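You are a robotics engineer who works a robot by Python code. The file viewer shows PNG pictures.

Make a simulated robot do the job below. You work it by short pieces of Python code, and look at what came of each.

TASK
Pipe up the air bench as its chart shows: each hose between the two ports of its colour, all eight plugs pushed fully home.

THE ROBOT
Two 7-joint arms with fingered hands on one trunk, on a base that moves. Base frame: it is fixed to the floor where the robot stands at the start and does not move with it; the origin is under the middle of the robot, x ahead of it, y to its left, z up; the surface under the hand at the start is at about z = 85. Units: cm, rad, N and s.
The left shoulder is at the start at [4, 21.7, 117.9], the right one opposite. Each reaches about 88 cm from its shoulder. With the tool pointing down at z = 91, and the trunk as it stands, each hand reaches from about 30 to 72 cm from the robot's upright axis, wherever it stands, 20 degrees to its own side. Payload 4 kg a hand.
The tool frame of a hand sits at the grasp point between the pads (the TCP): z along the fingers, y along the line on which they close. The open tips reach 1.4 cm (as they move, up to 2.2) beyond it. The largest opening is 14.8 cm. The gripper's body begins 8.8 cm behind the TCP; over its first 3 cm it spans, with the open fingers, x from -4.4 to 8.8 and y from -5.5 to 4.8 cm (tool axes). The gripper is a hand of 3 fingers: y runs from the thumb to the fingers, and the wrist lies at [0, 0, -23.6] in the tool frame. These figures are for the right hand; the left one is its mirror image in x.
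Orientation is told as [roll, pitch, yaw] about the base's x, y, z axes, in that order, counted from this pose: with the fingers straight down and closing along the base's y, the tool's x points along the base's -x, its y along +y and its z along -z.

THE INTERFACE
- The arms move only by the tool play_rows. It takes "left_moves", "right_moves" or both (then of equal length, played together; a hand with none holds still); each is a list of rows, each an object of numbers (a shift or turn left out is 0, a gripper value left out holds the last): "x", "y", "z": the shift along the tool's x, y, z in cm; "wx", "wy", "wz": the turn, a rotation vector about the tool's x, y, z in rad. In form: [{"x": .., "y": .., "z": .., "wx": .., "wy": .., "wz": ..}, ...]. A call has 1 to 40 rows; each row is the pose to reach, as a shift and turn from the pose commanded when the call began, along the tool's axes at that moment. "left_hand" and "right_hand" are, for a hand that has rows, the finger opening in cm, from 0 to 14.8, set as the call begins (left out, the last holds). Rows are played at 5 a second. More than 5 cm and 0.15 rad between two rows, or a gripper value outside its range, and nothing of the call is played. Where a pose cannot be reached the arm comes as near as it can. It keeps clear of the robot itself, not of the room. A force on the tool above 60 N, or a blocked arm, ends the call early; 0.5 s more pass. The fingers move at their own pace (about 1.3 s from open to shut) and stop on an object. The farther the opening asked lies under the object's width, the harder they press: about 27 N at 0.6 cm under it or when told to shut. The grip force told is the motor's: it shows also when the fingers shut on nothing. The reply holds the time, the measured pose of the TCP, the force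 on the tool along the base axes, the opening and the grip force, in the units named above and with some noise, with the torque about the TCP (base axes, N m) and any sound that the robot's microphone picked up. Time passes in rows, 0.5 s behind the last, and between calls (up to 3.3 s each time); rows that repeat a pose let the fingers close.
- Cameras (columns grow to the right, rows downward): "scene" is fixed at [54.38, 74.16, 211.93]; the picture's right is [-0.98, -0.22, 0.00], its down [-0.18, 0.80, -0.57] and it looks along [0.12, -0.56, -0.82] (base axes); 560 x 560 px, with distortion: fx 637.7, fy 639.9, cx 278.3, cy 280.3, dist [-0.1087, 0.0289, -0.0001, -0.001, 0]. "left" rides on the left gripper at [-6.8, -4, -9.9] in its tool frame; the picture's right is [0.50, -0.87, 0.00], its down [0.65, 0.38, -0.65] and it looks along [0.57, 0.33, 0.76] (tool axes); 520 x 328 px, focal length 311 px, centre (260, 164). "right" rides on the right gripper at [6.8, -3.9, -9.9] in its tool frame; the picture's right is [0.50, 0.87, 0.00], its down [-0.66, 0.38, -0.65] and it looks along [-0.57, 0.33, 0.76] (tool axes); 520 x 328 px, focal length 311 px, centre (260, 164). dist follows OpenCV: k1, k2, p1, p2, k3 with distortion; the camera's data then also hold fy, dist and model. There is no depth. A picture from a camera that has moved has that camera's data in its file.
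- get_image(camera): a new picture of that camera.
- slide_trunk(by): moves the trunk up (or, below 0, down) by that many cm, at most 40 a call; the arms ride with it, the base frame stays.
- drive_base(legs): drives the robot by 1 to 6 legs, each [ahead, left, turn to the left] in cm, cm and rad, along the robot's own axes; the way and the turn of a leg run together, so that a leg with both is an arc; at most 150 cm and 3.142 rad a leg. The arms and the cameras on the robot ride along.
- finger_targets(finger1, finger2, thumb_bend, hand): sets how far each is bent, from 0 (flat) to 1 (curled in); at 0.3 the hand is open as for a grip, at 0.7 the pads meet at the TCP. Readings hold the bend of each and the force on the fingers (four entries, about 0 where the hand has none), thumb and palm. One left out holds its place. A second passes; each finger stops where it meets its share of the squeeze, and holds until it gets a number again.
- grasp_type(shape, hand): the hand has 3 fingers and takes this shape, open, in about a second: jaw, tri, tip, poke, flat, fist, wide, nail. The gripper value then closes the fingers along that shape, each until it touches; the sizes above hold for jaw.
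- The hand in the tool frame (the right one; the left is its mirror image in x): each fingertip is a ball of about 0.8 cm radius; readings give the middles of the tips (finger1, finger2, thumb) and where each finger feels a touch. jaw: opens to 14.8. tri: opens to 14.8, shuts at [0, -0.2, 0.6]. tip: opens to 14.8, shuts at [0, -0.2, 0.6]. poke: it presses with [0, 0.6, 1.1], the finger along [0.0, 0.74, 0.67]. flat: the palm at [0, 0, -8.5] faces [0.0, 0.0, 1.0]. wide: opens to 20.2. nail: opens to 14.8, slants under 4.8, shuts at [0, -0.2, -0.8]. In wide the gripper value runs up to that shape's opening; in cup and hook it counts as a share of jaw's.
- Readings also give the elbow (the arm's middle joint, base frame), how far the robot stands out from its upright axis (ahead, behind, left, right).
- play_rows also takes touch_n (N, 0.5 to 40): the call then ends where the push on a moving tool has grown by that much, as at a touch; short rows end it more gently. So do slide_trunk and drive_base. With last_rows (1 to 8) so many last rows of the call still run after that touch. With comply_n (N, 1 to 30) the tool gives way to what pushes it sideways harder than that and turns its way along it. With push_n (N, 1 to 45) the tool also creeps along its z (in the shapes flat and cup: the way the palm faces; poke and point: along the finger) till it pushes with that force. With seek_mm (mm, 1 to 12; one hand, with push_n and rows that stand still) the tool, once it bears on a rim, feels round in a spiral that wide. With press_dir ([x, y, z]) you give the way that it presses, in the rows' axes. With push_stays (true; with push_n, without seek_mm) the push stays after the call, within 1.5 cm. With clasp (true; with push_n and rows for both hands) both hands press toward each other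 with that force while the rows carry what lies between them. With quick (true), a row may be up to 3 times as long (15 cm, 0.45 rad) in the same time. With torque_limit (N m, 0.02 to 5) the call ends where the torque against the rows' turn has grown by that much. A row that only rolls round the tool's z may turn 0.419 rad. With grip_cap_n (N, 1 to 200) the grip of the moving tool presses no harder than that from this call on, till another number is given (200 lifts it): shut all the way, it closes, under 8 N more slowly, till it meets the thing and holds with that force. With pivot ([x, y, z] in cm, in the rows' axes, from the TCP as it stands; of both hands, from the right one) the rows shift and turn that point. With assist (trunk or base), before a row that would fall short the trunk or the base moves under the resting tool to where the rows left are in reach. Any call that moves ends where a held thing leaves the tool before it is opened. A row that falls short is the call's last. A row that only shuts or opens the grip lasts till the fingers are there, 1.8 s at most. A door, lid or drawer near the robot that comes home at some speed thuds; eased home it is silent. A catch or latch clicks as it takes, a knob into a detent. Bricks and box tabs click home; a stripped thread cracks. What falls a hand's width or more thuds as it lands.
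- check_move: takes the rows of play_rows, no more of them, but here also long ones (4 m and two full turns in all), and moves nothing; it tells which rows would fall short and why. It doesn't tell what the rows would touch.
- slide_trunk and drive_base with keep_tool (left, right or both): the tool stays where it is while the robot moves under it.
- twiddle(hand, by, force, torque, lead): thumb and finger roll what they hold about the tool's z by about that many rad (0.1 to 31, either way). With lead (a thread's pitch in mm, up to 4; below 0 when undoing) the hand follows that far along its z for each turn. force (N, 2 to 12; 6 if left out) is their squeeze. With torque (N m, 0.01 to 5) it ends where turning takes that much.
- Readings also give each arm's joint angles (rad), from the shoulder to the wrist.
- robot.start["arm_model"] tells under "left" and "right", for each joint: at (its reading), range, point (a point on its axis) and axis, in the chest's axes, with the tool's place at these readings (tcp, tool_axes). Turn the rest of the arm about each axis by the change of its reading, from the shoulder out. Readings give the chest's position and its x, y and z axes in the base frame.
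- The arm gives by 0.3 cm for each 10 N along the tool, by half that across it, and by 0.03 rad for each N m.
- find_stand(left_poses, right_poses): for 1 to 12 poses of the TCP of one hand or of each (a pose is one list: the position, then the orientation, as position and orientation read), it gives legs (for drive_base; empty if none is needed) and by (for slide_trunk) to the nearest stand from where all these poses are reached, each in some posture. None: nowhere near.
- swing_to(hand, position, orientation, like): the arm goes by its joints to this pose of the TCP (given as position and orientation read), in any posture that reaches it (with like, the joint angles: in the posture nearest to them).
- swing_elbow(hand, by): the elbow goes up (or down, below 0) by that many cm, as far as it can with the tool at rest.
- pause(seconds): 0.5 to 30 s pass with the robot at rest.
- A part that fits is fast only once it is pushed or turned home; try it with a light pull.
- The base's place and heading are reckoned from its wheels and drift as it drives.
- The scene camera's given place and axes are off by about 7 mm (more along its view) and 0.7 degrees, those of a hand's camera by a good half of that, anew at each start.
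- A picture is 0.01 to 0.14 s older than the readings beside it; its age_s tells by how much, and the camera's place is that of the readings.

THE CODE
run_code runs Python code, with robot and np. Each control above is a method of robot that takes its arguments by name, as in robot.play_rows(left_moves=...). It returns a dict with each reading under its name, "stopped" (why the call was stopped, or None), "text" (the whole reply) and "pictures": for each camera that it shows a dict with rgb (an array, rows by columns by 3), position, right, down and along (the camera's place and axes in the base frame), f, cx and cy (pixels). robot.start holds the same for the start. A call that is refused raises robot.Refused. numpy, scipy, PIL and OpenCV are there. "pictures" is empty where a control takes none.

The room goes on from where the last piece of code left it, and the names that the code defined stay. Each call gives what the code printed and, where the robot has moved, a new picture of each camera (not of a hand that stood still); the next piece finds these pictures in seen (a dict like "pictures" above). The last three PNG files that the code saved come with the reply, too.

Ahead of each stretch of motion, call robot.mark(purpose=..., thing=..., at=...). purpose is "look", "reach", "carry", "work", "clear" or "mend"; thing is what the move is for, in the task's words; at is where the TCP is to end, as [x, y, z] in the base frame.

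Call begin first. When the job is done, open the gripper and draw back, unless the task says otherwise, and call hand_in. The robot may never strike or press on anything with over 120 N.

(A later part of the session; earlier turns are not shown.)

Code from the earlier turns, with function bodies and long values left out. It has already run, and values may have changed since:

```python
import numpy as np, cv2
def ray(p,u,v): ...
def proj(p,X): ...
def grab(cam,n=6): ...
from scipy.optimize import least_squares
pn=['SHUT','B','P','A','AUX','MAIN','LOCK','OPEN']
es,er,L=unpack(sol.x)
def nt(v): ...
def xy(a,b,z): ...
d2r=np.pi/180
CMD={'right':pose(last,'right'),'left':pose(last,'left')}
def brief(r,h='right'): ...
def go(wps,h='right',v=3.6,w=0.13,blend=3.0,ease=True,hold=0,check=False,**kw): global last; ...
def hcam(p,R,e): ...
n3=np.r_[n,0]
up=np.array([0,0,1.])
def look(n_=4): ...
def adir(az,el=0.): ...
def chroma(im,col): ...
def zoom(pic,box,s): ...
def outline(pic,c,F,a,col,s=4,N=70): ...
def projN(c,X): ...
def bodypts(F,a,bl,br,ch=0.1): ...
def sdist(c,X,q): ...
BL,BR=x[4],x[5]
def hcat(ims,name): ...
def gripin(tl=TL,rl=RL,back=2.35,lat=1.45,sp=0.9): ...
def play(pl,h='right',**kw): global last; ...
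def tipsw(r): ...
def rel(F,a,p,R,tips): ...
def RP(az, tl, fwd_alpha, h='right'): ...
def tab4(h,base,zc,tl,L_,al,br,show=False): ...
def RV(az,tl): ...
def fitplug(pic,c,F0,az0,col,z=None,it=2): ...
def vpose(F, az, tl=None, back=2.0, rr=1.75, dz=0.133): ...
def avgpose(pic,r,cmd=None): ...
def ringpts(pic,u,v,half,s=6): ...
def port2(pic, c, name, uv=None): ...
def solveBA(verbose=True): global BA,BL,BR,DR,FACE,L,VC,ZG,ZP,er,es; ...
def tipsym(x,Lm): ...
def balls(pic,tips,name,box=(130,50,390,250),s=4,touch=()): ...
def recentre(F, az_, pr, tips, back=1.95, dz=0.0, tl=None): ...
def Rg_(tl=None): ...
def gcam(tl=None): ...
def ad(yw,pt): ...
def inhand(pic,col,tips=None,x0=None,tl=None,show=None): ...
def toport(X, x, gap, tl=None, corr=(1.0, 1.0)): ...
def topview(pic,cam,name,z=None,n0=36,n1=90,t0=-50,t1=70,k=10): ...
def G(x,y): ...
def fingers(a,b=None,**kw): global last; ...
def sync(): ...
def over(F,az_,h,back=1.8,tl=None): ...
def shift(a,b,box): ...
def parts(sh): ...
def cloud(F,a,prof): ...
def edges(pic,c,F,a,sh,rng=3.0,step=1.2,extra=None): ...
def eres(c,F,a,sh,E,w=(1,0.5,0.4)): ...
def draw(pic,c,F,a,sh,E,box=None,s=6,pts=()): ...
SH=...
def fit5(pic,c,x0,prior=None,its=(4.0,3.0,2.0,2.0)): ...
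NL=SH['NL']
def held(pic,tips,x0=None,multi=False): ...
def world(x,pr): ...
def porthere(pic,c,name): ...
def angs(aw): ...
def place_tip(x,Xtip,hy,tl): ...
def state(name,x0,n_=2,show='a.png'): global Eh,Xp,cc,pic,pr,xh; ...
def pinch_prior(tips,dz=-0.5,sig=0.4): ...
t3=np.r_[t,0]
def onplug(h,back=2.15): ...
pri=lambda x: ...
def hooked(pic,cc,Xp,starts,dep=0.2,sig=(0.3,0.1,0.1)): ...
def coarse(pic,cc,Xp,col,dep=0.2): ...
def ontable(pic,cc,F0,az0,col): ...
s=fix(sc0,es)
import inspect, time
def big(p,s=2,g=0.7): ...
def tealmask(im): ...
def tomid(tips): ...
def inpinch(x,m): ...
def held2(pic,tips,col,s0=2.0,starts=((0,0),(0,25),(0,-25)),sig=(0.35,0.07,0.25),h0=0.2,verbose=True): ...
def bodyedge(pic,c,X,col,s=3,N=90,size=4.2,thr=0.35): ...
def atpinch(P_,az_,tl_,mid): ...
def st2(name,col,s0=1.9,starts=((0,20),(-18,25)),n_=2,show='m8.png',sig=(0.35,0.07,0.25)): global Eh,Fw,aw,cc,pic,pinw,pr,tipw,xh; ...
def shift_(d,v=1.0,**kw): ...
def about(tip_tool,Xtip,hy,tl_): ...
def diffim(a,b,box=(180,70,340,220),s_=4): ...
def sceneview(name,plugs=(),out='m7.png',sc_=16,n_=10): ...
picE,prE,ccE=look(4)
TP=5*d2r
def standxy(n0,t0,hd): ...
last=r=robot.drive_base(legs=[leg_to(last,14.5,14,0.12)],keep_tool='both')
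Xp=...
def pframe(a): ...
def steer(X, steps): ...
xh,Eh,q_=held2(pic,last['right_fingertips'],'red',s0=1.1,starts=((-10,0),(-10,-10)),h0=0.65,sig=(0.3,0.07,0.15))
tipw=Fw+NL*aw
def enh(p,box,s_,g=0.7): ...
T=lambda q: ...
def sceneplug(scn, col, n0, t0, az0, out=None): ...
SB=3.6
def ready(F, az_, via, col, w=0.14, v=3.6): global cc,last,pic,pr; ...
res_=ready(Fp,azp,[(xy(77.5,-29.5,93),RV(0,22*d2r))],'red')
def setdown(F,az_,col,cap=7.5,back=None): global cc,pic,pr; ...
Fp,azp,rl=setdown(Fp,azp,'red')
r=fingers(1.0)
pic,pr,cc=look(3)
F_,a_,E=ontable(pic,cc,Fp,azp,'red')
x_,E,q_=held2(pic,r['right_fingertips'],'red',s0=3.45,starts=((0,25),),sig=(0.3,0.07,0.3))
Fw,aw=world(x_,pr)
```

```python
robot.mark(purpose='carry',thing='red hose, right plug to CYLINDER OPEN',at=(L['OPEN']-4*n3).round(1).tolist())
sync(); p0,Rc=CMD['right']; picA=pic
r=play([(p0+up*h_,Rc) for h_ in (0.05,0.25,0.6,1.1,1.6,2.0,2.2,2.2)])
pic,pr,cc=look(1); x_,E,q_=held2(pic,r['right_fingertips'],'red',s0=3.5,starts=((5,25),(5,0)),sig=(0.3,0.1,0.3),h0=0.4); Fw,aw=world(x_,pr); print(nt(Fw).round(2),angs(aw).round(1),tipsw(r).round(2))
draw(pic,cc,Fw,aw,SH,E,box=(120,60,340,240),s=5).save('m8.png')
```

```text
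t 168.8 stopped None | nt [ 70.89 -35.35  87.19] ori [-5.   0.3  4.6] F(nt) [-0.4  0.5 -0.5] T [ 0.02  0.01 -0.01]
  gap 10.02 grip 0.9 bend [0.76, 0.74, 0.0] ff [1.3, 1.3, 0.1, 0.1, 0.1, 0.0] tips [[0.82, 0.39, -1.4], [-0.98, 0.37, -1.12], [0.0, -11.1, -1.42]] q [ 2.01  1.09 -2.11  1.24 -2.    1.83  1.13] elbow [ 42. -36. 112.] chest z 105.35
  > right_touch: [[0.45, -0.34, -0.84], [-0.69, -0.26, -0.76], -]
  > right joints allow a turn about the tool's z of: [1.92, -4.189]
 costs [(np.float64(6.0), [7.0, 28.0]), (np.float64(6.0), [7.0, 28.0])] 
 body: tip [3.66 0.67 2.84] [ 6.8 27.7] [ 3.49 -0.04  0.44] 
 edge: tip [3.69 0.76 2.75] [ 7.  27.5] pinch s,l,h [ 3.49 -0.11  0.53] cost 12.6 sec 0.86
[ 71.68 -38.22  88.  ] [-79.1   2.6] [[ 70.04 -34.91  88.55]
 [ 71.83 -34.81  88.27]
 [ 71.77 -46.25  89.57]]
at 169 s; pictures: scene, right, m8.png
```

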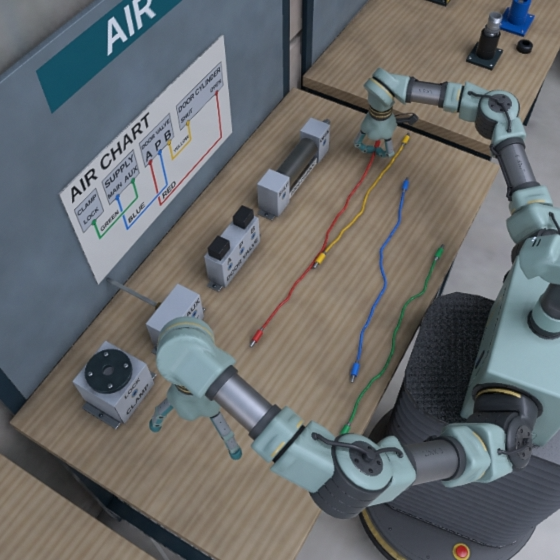

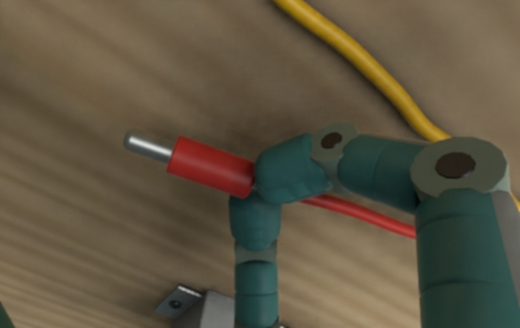

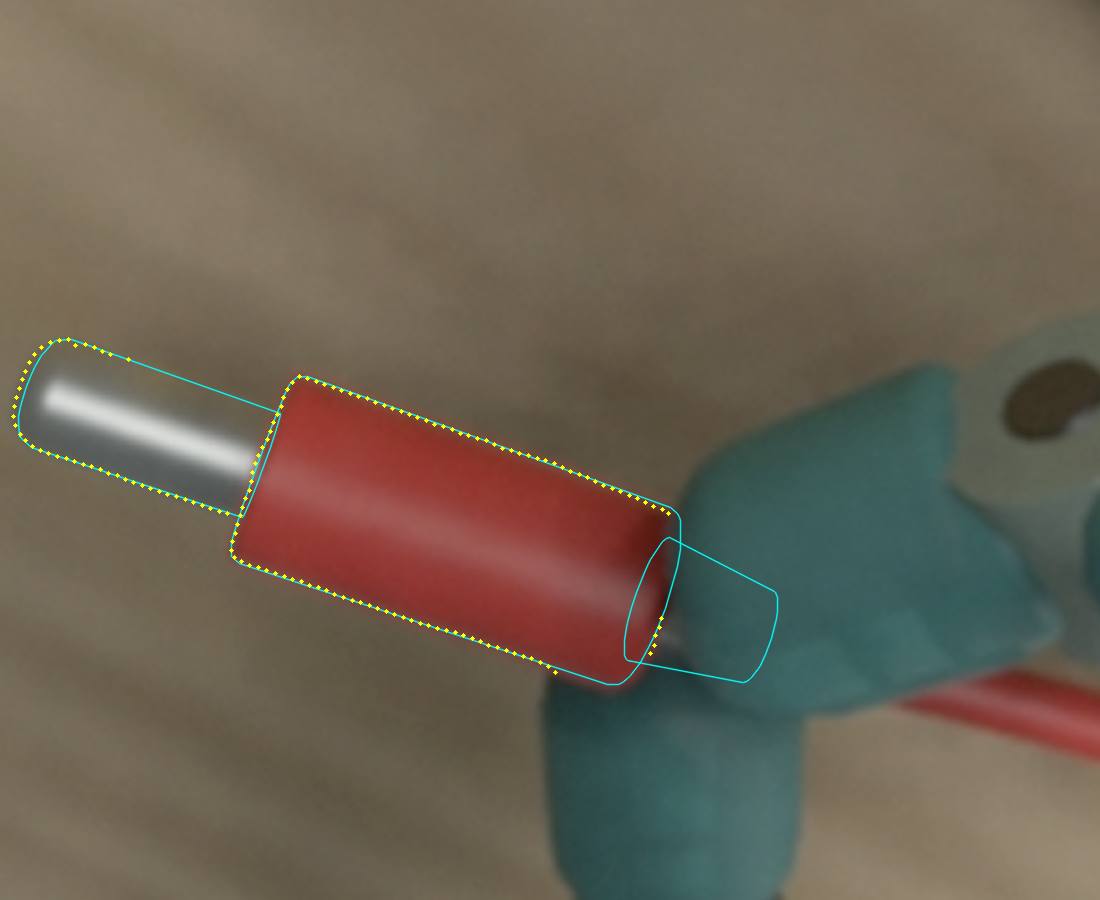

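```python
mid=np.mean(np.array(last['right_fingertips'])[:2],0); CMD['right']=(pr[0],CMD['right'][1])
r=go([atpinch((73.0,-34.3,89.0),-60,18,mid),atpinch((75.6,-31.5,90.0),-22,31,mid),atpinch((76.9,-28.0,90.3),8,32,mid)],w=0.125,blend=1.5)
def st3(name,col,starts=((0,5),(-15,15)),n_=1,s0=3.5,h0=0.5,sig=(0.25,0.1,0.25),port=True):
    global pic,pr,cc,xh,Eh,Fw,aw,tipw,pinw,Xp
    pic,pr,cc=look(n_); xh,Eh,q_=held2(pic,last['right_fingertips'],col,s0=s0,starts=starts,h0=h0,sig=sig)
    Fw,aw=world(xh,pr); tipw=Fw+NL*aw; pinw=pr[0]+pr[1]@np.mean(np.array(last['right_fingertips'])[:2],0); Xp=L[name]
    if port:
        try: Xp=porthere(pic,cc,name)
        except Exception as e: print('port not found')
    print('tip-hole (n,t,z)',nt(tipw-Xp).round(2),'plug yaw,pitch',angs(aw).round(1),'pinch-hole',nt(pinw-Xp).round(2))
    draw(pic,cc,Fw,aw,SH,Eh,pts=[Xp],box=(100,20,350,240),s=4).save('m8.png'); sceneview(name,[(Fw,aw)],n_=3)
st3('OPEN','red')
```

```text
t 172.5 stopped None | nt [ 77.91 -28.11  89.5 ] ori [-32.4   0.1  98.1] F(nt) [-0.2 -0.6  0.1] T [ 0.05 -0.03  0.  ]
  gap 10.02 grip 1.2 bend [0.76, 0.74, 0.0] ff [2.0, 1.0, 0.0, 0.0, 0.0, 0.0] tips [[0.82, 0.39, -1.4], [-0.98, 0.37, -1.12], [0.0, -11.1, -1.42]] q [ 2.04  1.23 -2.07  1.59 -1.92  1.15  0.05] elbow [ 39. -39. 111.] chest z 105.21
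  > right_touch: [[0.4, -0.31, -0.81], [-0.71, -0.2, -0.7], -]
  > right joints allow a turn about the tool's z of: [2.967, -2.967]
 costs [(np.float64(9.8), [5.0, 23.0]), (np.float64(408.0), [-7.0, 35.0])] 
 body: tip [3.87 0.67 2.41] [ 4.7 22.5] [ 3.54 -0.19  0.47] 
 edge: tip [3.82 0.54 2.59] [ 3.5 24.7] pinch s,l,h [ 3.53 -0.17  0.47] cost 10.2 sec 0.94
OPEN seen [ 83.27 -28.15  90.39] map [ 83.29 -28.14  90.42] ring 0.79
tip-hole (n,t,z) [-1.78  1.17  1.81] plug yaw,pitch [11.8 27. ] pinch-hole [-6.37  0.05 -0.07]
at 172 s; pictures: scene, right, m8.png, m7.png
```

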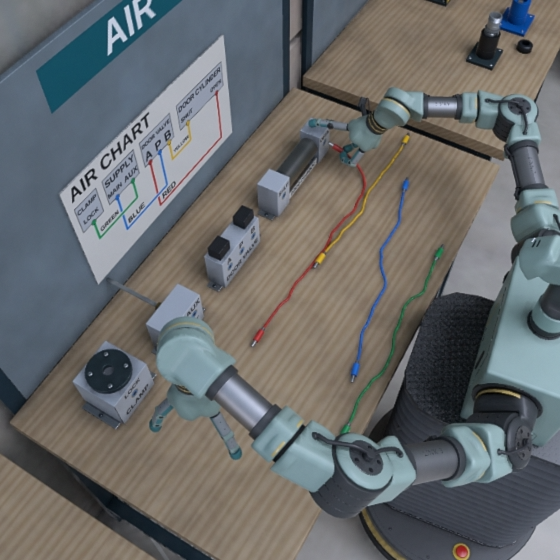

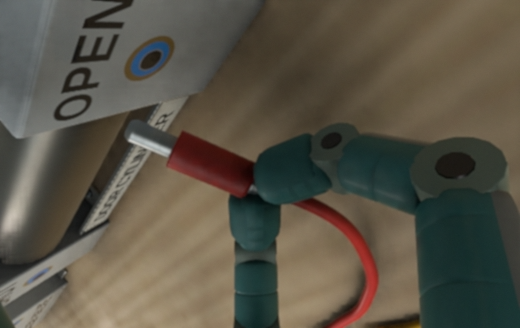

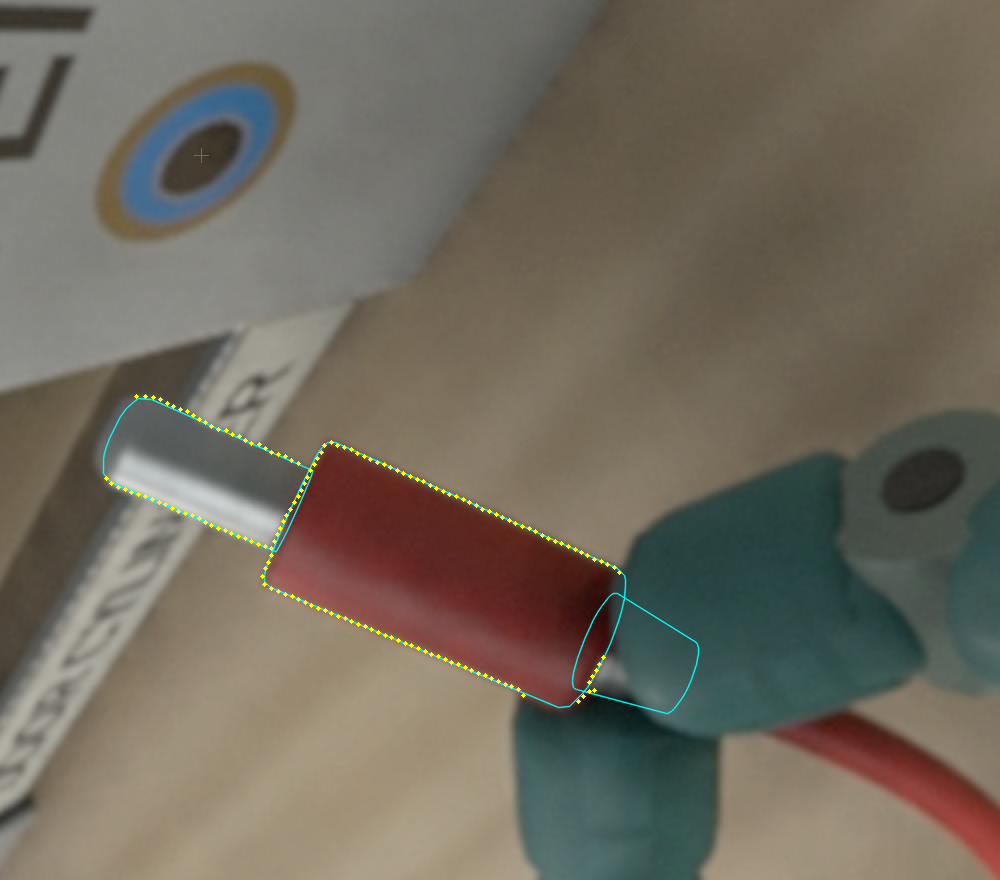

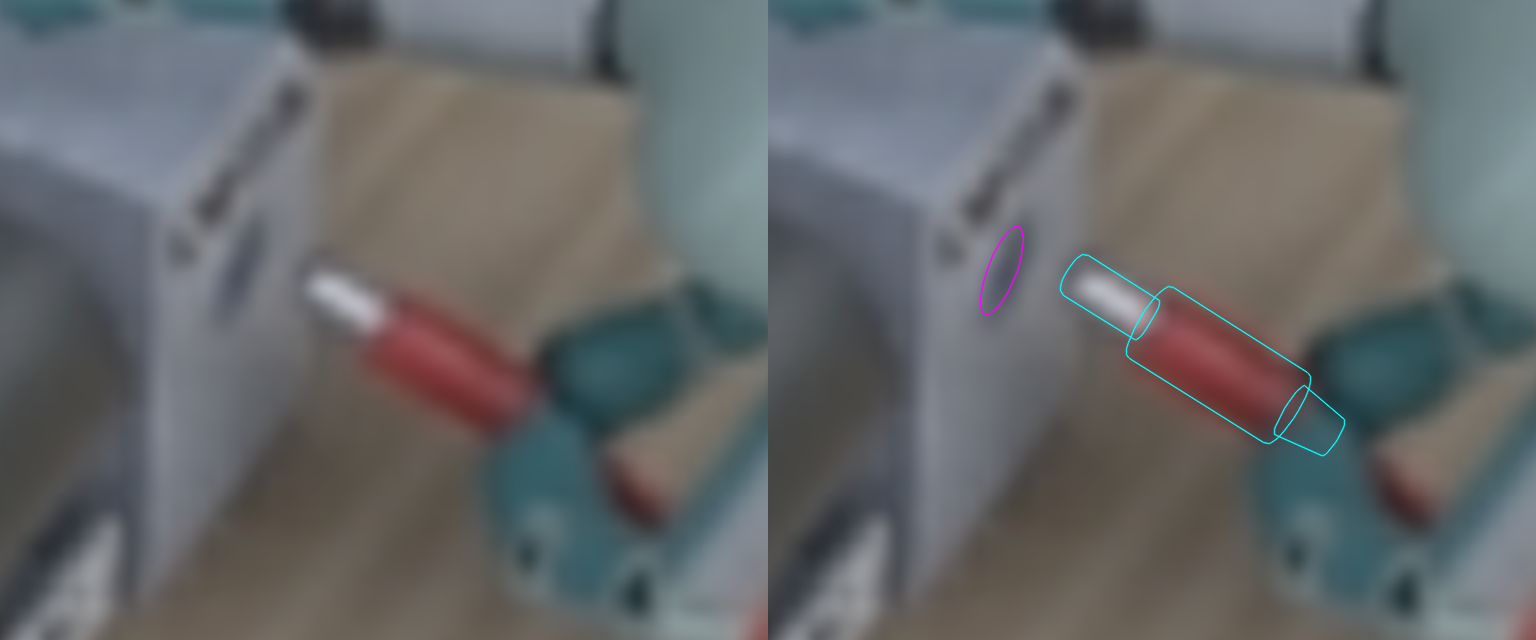

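```python
ct=hcam(np.zeros(3),np.eye(3),er)
e1=np.array([np.cos(30*d2r),np.sin(30*d2r),0]); tg=np.array([np.sin(30*d2r),-np.cos(30*d2r),0])
def injoint(uv,off=0.8):
    o_,d_=ray(ct,*uv); X=o_+d_*((off-o_@tg)/(d_@tg)); return np.array([X@e1,X[2]])
for nm,uv in (('mid b.81',(366,190)),('mid jaw',(401.5,177.5)),('mid nail',(499,162.5)),('mid now',(455,165)),('dist now',(331,139)),('dist jaw',(320.5,130.5)),('dist nail',(370.7,123))): print(nm,injoint(uv).round(2),injoint(uv,1.0).round(2))
def ffk(q,Ls=(5.15,3.4,2.25)):
    p=np.array([3.47,-8.9]); out=[p]; a=0
    for qi,l in zip(q,Ls): a+=qi; p=p+l*np.array([-np.sin(a),np.cos(a)]); out.append(p)
    return np.array(out)
D_=[(0.7,0.8,0.6),(0.81,-1.0,-0.93),(0.93,-2.3,-3.08),(1.0,-2.29,-5.1),(0.89,-1.52,-2.57)]
q7=np.array([-6.7,33.7,24])*d2r
f=lambda x:np.r_[np.concatenate([(ffk(x[:3]+(x[3:]-x[:3])*(b_-0.7)/0.3)[-1]-[r_,z_])/(0.1 if b_ in (0.7,1.0) else 0.35) for b_,r_,z_ in D_]),(x[:3]-q7)/0.06,(ffk(x[:3]+(x[3:]-x[:3])*0.11/0.3)[1]-injoint((366,190)))/0.2]
so_=least_squares(f,np.r_[q7,0.3,1.0,1.0]); print((so_.x/d2r).round(1),so_.cost); print(ffk(so_.x[3:]).round(2))
big(picE,2,0.6).save('m9.png')
```

```text
mid b.81 [ 3.42 -3.75] [ 3.44 -3.93]
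mid jaw [ 4.25 -3.76] [ 4.23 -3.94]
mid nail [ 5.97 -4.26] [ 5.9  -4.42]
mid now [ 5.3  -3.94] [ 5.25 -4.12]
dist now [ 2.98 -1.41] [ 3.01 -1.67]
dist jaw [ 2.74 -0.79] [ 2.78 -1.07]
dist nail [ 4.17 -1.46] [ 4.16 -1.72]
[-6.8 33.5 24.7  6.9 80.3 42. ] 3.1709057898538147
[[ 3.47 -8.9 ]
 [ 2.85 -3.79]
 [-0.55 -3.62]
 [-2.29 -5.05]]
at 172 s; pictures: m9.png
```

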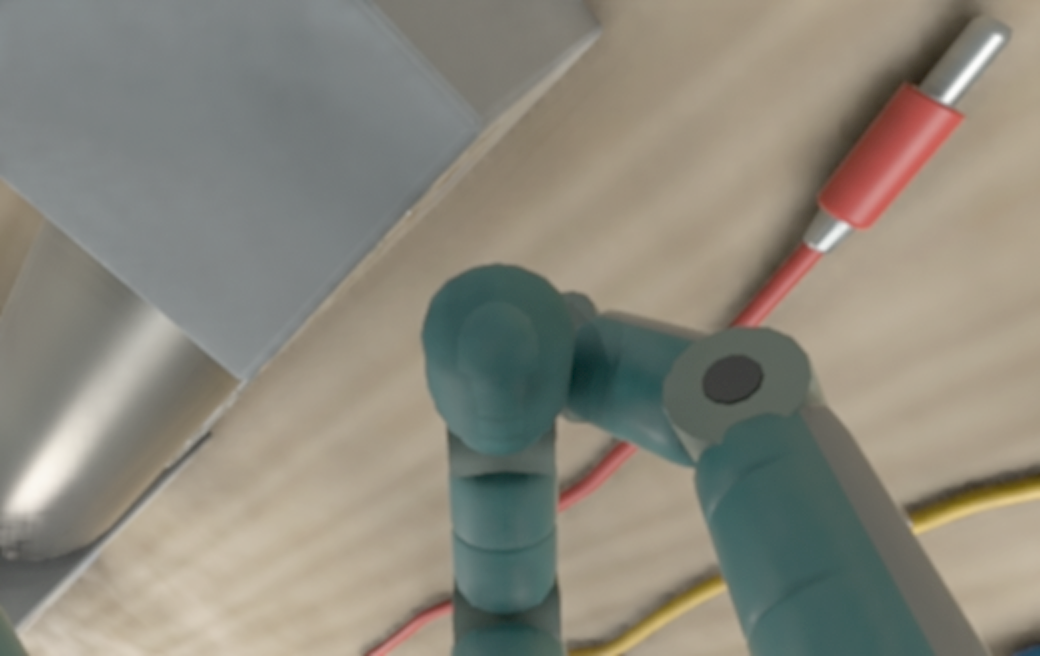

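```python
mid=np.mean(np.array(last['right_fingertips'])[:2],0); CMD['right']=(pr[0],CMD['right'][1]); picA=pic
robot.mark(purpose='mend',thing='red hose, right plug: level it in the grip',at=atpinch((72,-29.5,86.2),-8,30,mid)[0].round(1).tolist())
r=go([atpinch((72.3,-29,90.0),-3,31,mid),atpinch((72,-29.5,86.9),-8,30,mid)],v=2.2,blend=1.0)
if r['stopped'] is None:
    r=play([atpinch((72,-29.5,z_),-8,30,mid) for z_ in (86.6,86.4,86.25,86.1)],touch_n=2.5)
st3('OPEN','red',starts=((3,5),(3,20)),port=False); print(tipsw(last).round(2))
```

```text
t 174.1 stopped None | nt [ 72.92 -29.69  85.93] ori [-30.3   0.2  82. ] F(nt) [ 0.4 -1.   0.2] T [-0.02  0.02 -0.01]
  gap 10.01 grip 2.6 bend [0.76, 0.74, 0.0] ff [2.3, 1.9, 0.0, 0.1, 0.0, 0.0] tips [[0.84, 0.31, -1.42], [-0.98, 0.37, -1.12], [0.0, -11.1, -1.42]] q [ 2.04  1.32 -2.1   1.81 -2.22  1.28  0.47] elbow [ 36. -41. 109.] chest z 105.21
  > right_touch: [[0.37, -0.42, -0.83], [-0.75, -0.23, -0.51], -]
  > right joints allow a turn about the tool's z of: [2.618, -3.491]
t 175.8 stopped stopped in row 4 (right hand): the force on the tool changed by as much as was asked; the commanded pose now lies on the row's line, as far along as the tool got | nt [ 72.98 -29.62  85.34] ori [-30.3   0.2  82. ] F(nt) [ 0.7 -0.3  0.6] T [ 0.04 -0.01  0.01]
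  gap 10.0 grip 2.6 bend [0.76, 0.74, 0.0] ff [2.4, 3.0, 0.1, 0.1, 0.0, 0.1] tips [[0.84, 0.31, -1.42], [-0.98, 0.37, -1.12], [0.0, -11.1, -1.42]] q [ 2.05  1.32 -2.13  1.82 -2.22  1.25  0.5 ] elbow [ 36. -40. 109.] chest z 105.2
  > right_touch: [[0.47, -0.39, -0.78], [-0.73, -0.2, -0.49], -]
  > right joints allow a turn about the tool's z of: [2.618, -3.491]
  > stopped in row 4 (right hand): the force on the tool changed by as much as was asked; the commanded pose now lies on the row's line, as far along as the tool got
 costs [(np.float64(8.5), [4.0, 11.0]), (np.float64(8.5), [4.0, 11.0])] 
 body: tip [4.17 0.42 1.74] [ 4.  11.5] [3.64 0.   0.22] 
 edge: tip [4.16 0.37 1.79] [ 2.7 12.1] pinch s,l,h [ 3.63 -0.06  0.23] cost 16.0 sec 0.94
tip-hole (n,t,z) [-6.19 -1.67 -3.28] plug yaw,pitch [-5.1 12.3] pinch-hole [-11.27  -1.28  -4.16]
[[ 71.89 -30.31  86.41]
 [ 72.24 -28.52  86.12]
 [ 81.77 -30.82  92.17]]
at 176 s; pictures: scene, right, m8.png, m7.png
```

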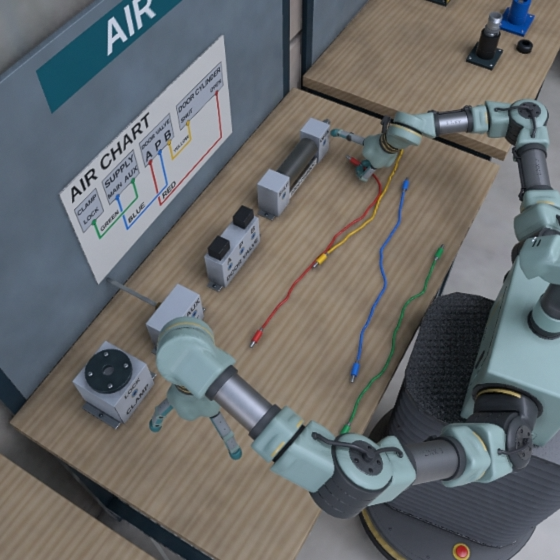

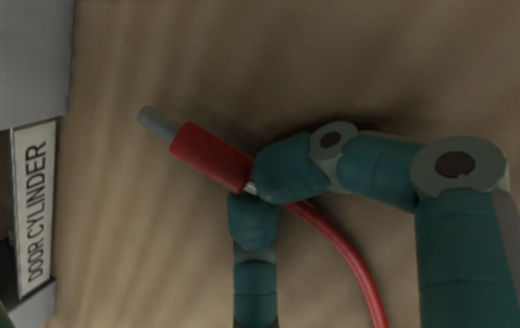

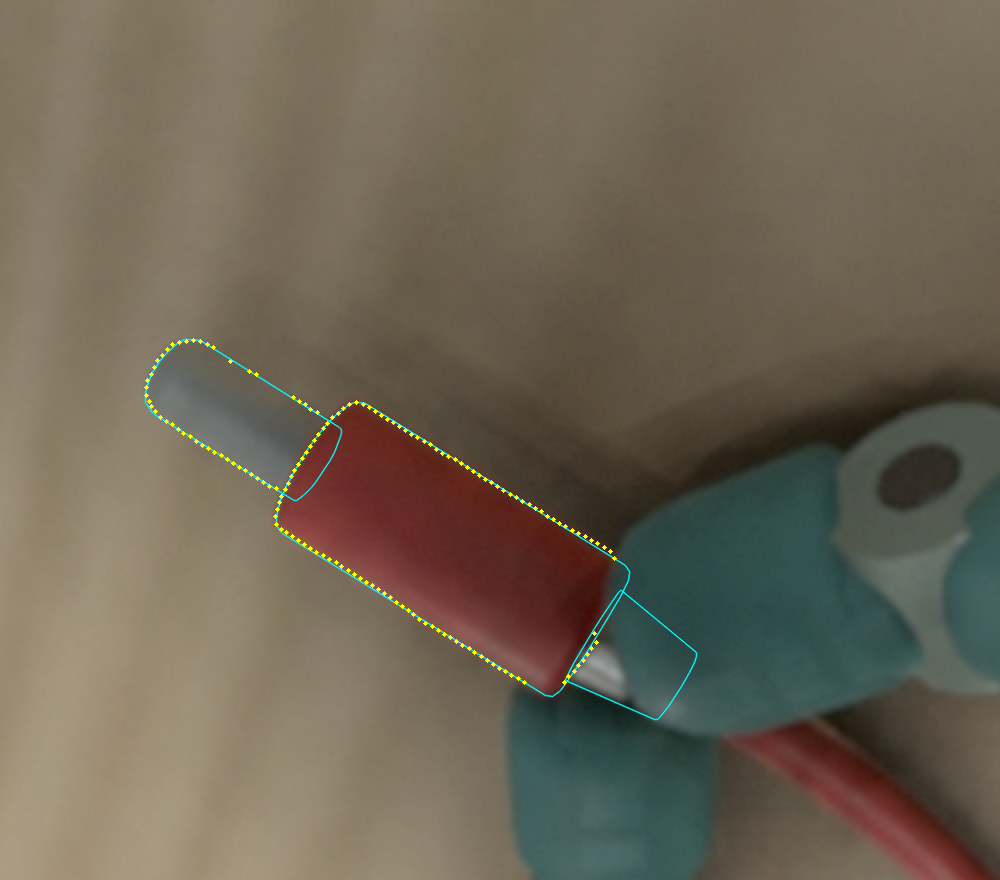

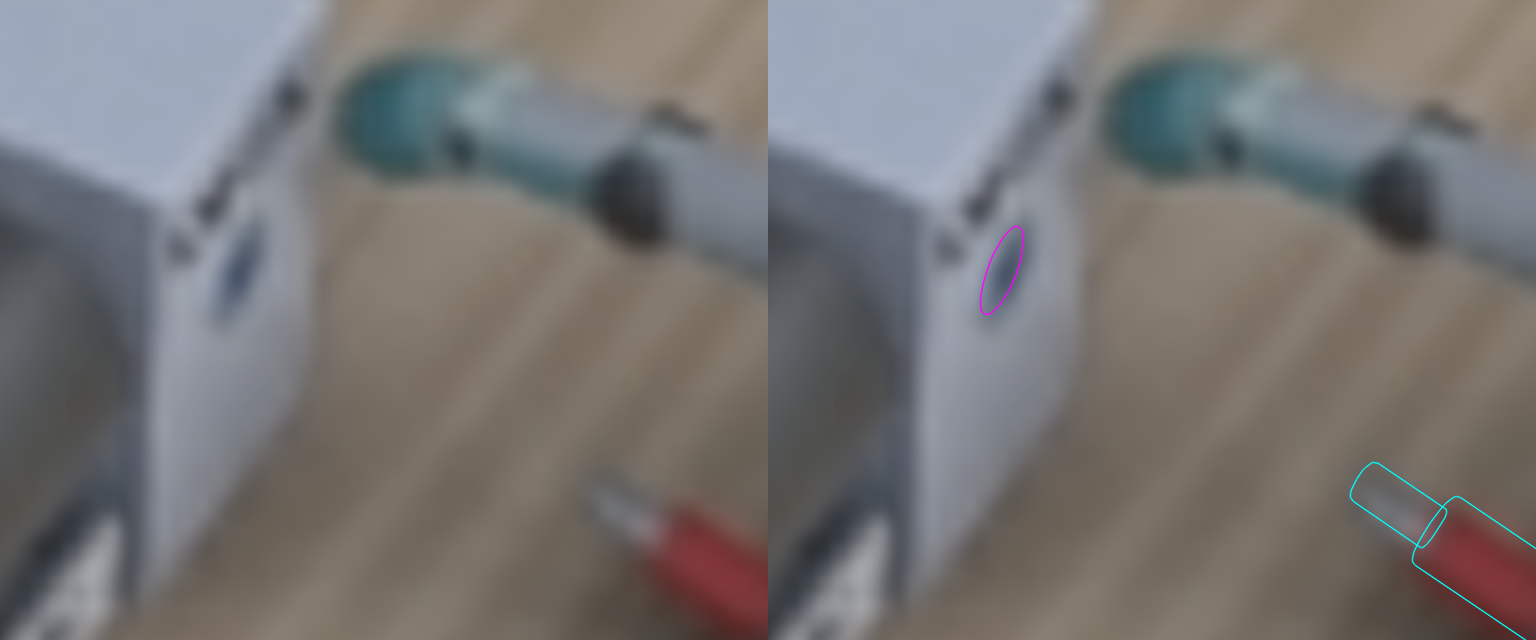

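```python
robot.mark(purpose='carry',thing='red hose, right plug to CYLINDER OPEN',at=(L['OPEN']-4*n3).round(1).tolist())
mid=np.mean(np.array(last['right_fingertips'])[:2],0); CMD['right']=(pr[0],CMD['right'][1]); picA=pic
r=go([atpinch((72.2,-29,90.0),-5,30.5,mid),atpinch((77.3,-28.15,89.7),-3,31,mid)],v=2.0,blend=0.8)
st3('OPEN','red',starts=((3,12),),h0=0.3)
```

```text
t 177.8 stopped None | nt [ 78.24 -28.52  88.82] ori [-31.1  -0.3  86.9] F(nt) [ 0.1  0.1 -1.2] T [ 0.01  0.   -0.02]
  gap 9.97 grip 1.7 bend [0.76, 0.74, 0.0] ff [2.5, 1.8, 0.1, 0.1, 0.1, 0.0] tips [[0.84, 0.31, -1.42], [-0.98, 0.37, -1.12], [0.0, -11.1, -1.42]] q [ 2.01  1.19 -2.06  1.6  -2.06  1.21  0.31] elbow [ 40. -38. 111.] chest z 105.2
  > right_touch: [[0.4, -0.45, -0.78], [-0.72, -0.28, -0.55], -]
  > right joints allow a turn about the tool's z of: [2.793, -3.316]
 costs [(np.float64(11.6), [4.0, 16.0])] 
 body: tip [4.07 0.55 2.  ] [ 4.  16.3] [ 3.6  -0.13  0.38] 
 edge: tip [4.02 0.41 2.18] [ 2.5 18.3] pinch s,l,h [ 3.58 -0.13  0.37] cost 10.6 sec 0.95
OPEN seen [ 83.26 -28.17  90.37] map [ 83.29 -28.14  90.42] ring 0.79
tip-hole (n,t,z) [-1.01 -0.15  0.7 ] plug yaw,pitch [-0.7 19.4] pinch-hole [-5.95 -0.22 -0.65]
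at 178 s; pictures: scene, right, m8.png, m7.png
```

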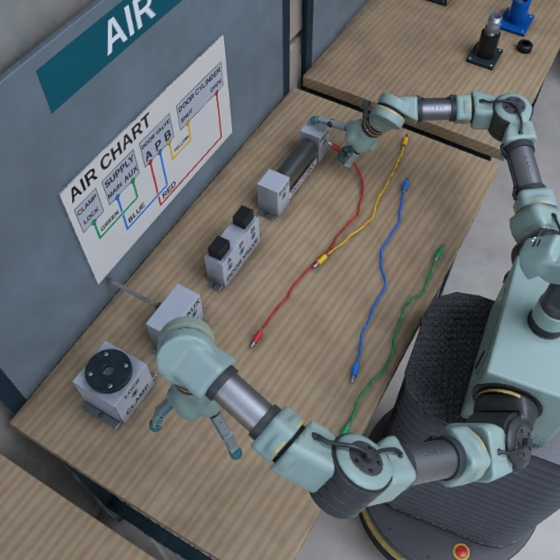

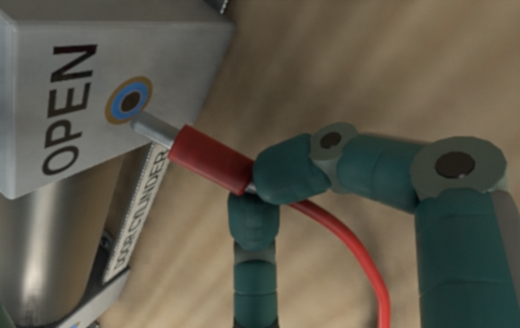

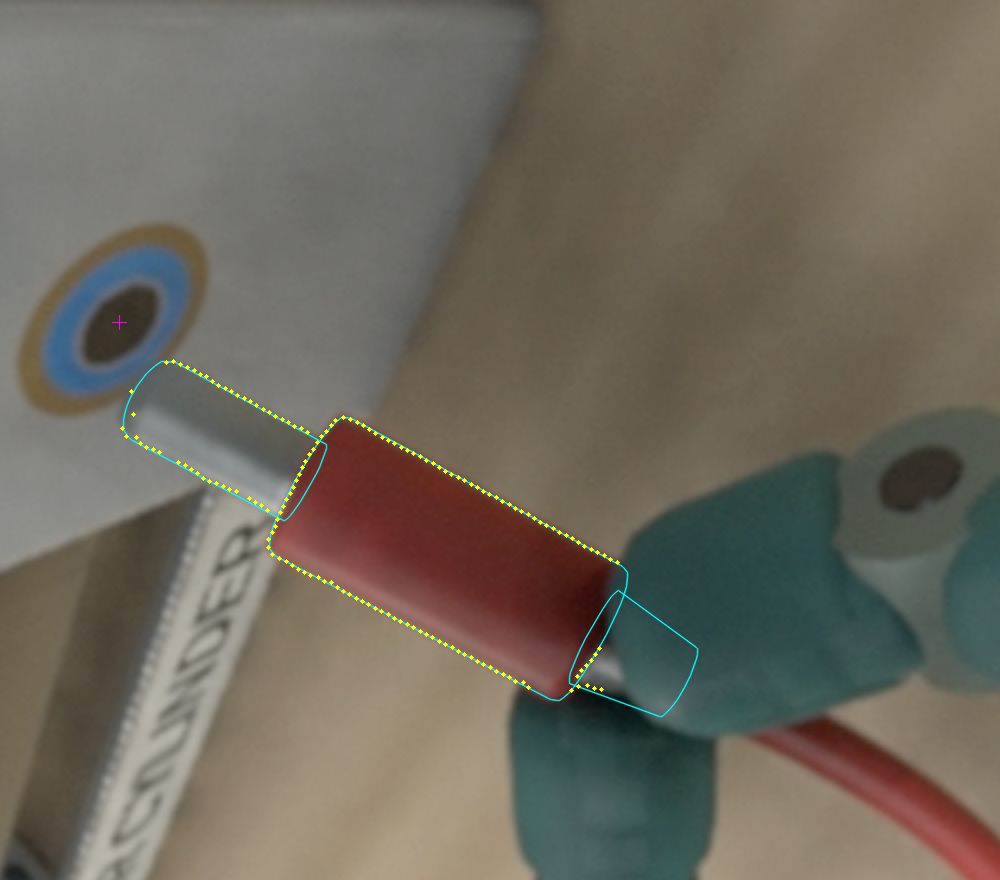

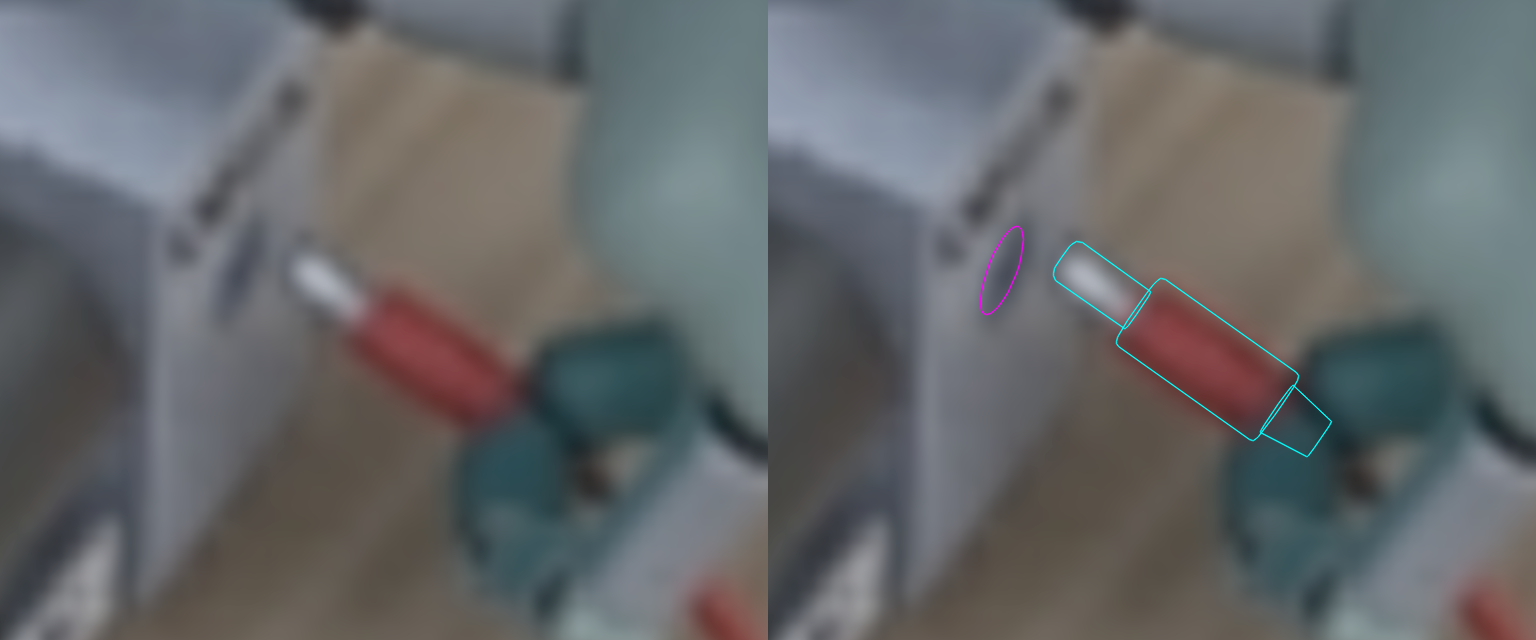

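```python
def ringcen(scn,name):
    u,v=proj(s,L[name]); k=8; box=(int(u)-5,int(v)-5,int(u)+6,int(v)+6); im=zoom(scn,box,k).astype(float); m=(im[...,2]-im[...,0]); m=m-np.median(m); yy,xx=np.indices(m.shape)
    P_=np.c_[(xx.ravel()+.5)/k+box[0],(yy.ravel()+.5)/k+box[1]]; g=im[...,:2].mean(2); d=np.median(g)-g
    out=[]
    for w_ in (m,d):
        c_=np.array([u,v])
        for it_ in range(4):
            e1_=proj(s,L[name]+0.78*(up-t3)/1.414)-np.array([u,v]); e1_/=np.linalg.norm(e1_); q=P_-c_; win=((q@e1_/4.0)**2+(q@[-e1_[1],e1_[0]]/2.0)**2)<1
            w=np.clip(w_.ravel()-0.25*w_.ravel()[win].max(),0,None)*win; c_=w@P_/w.sum()
        out.append(c_-np.array([u,v]))
    return out
SOFF={}
scn,_=grab('scene',12)
for k in pn:
    o_=ringcen(scn,k); print(k,np.round(o_,2).tolist()); SOFF[k]=np.mean(o_,0)
def sceneline(scn,F,a,col,off):
    rgb=scn['rgb'].astype(np.float32); out=[]; p0=proj(s,F)+off; p1=proj(s,F-a*BL)+off; e=(p1-p0)/np.linalg.norm(p1-p0); nr=np.array([-e[1],e[0]]); u=np.arange(-6,6.01,0.25)
    for s_ in (0.45,0.9,1.35,1.8,2.25):
        c_=proj(s,F-a*s_)+off; P_=c_+u[:,None,None]*nr+np.array([-0.5,0,0.5])[None,:,None]*e-0.5
        pf=cv2.remap(rgb,P_[...,0].astype(np.float32),P_[...,1].astype(np.float32),cv2.INTER_CUBIC).mean(1)
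        if tealmask(pf[np.abs(u)<4.2]).any(): continue
        m=chroma(pf,col); j=np.argmax(m*(np.abs(u)<2.5)); ed=[]
        for sg in (-1,1):
            bg=m[np.abs(u-u[j]-sg*4.6)<0.8]
            if not len(bg) or m[j]-bg.mean()<0.08: break
            th=(m[j]+bg.mean())/2; i=j
            while 0<i<len(u)-1 and m[i]>th: i+=sg
            ed.append(u[i]-sg*0.25*(th-m[i])/(m[i-sg]-m[i]+1e-9))
        if len(ed)==2 and 3.5<ed[1]-ed[0]<7: out.append((s_,c_+nr*np.mean(ed)-off,np.mean(ed),ed[1]-ed[0]))
    return out,nr
sl,nr=sceneline(scn,Fw+L['OPEN']-Xp,aw,'red',SOFF['OPEN']); print([(a_[0],round(a_[2],2),round(a_[3],1)) for a_ in sl],nr)
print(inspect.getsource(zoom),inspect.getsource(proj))
```

```text
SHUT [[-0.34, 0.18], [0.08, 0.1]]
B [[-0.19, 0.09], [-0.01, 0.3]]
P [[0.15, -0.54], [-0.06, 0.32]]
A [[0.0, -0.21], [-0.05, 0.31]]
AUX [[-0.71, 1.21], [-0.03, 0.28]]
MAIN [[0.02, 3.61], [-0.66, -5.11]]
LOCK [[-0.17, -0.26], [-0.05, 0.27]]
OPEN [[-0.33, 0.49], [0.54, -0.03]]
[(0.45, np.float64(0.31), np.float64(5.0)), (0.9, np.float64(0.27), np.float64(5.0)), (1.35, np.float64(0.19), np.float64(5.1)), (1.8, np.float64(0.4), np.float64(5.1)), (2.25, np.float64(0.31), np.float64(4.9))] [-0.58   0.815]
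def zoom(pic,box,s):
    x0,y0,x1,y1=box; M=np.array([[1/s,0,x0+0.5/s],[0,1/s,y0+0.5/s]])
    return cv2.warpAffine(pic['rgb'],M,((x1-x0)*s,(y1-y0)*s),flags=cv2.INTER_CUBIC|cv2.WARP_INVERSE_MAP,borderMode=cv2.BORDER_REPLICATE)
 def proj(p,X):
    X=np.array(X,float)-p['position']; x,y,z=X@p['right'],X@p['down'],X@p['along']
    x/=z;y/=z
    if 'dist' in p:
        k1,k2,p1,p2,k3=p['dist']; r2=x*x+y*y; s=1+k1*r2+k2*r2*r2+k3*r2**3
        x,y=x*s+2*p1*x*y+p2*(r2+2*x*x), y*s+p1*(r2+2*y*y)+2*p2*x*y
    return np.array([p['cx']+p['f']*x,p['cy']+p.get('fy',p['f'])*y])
at 178 s; pictures: none, as the robot has not moved
```

```python
src=inspect.getsource(sceneline).replace('*e-0.5','*e'); exec(src)
Xq=Xp.copy(); picA=pic
los=(tipw-cc['position'])/np.linalg.norm(tipw-cc['position']); tipw=tipw+0.12*los; aw=(aw*5+0.1*los); aw/=np.linalg.norm(aw); ang=angs(aw); print(nt(tipw-Xq).round(2),ang.round(1))
y0,p0_=ang
W=steer(Xq,[(-0.65,-0.03,0.15,y0,p0_,-3,31),(-0.3,0,-0.1,y0,p0_,-3,31),(0.0,0,-0.04,y0,p0_,-3,31),(0.2,0,0,y0,p0_-0.5,-3,31),(0.33,0,0.02,y0,p0_-2,-3,30.5)])
r=play(W,touch_n=5)
st3('OPEN','red',starts=((3,17),),h0=0.35,port=False,n_=2); print('tip-Xq',nt(tipw-Xq).round(2))
hcat([enh(picA,(100,60,290,210),5),enh(pic,(100,60,290,210),5)],'m9.png')
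```

```text
[-0.95 -0.08  0.62] [ 0.  18.6]
t 179.2 stopped None | nt [ 79.42 -28.36  88.27] ori [-30.5  -0.5  86.7] F(nt) [-1.6 -0.5 -0.2] T [-0.01 -0.08 -0.04]
  gap 10.07 grip 4.0 bend [0.76, 0.74, 0.0] ff [4.3, 2.7, 0.0, 0.0, 0.6, 0.1] tips [[0.73, 0.44, -1.35], [-1.03, 0.4, -0.99], [0.04, -11.28, -1.49]] q [ 1.98  1.15 -2.05  1.54 -2.03  1.19  0.29] elbow [ 41. -38. 111.] chest z 105.2
  > right_touch: [[0.39, -0.29, -0.79], [-0.76, -0.2, -0.52], [0.01, -10.76, -0.86]]
  > right joints allow a turn about the tool's z of: [2.793, -3.316]
 costs [(np.float64(24.6), [8.0, 10.0])] 
 body: tip [4.06 0.8  1.6 ] [7.6 9.8] [3.59 0.02 0.08] 
 edge: tip [3.99 0.53 1.97] [ 3.9 15. ] pinch s,l,h [ 3.56 -0.04  0.15] cost 15.4 sec 0.85
tip-hole (n,t,z) [ 0.14  0.12 -0.17] plug yaw,pitch [ 0.6 15.6] pinch-hole [-4.8   0.03 -1.39]
tip-Xq [ 0.17  0.15 -0.12]
at 179 s; pictures: scene, right, m8.png, m7.png, m9.png
```

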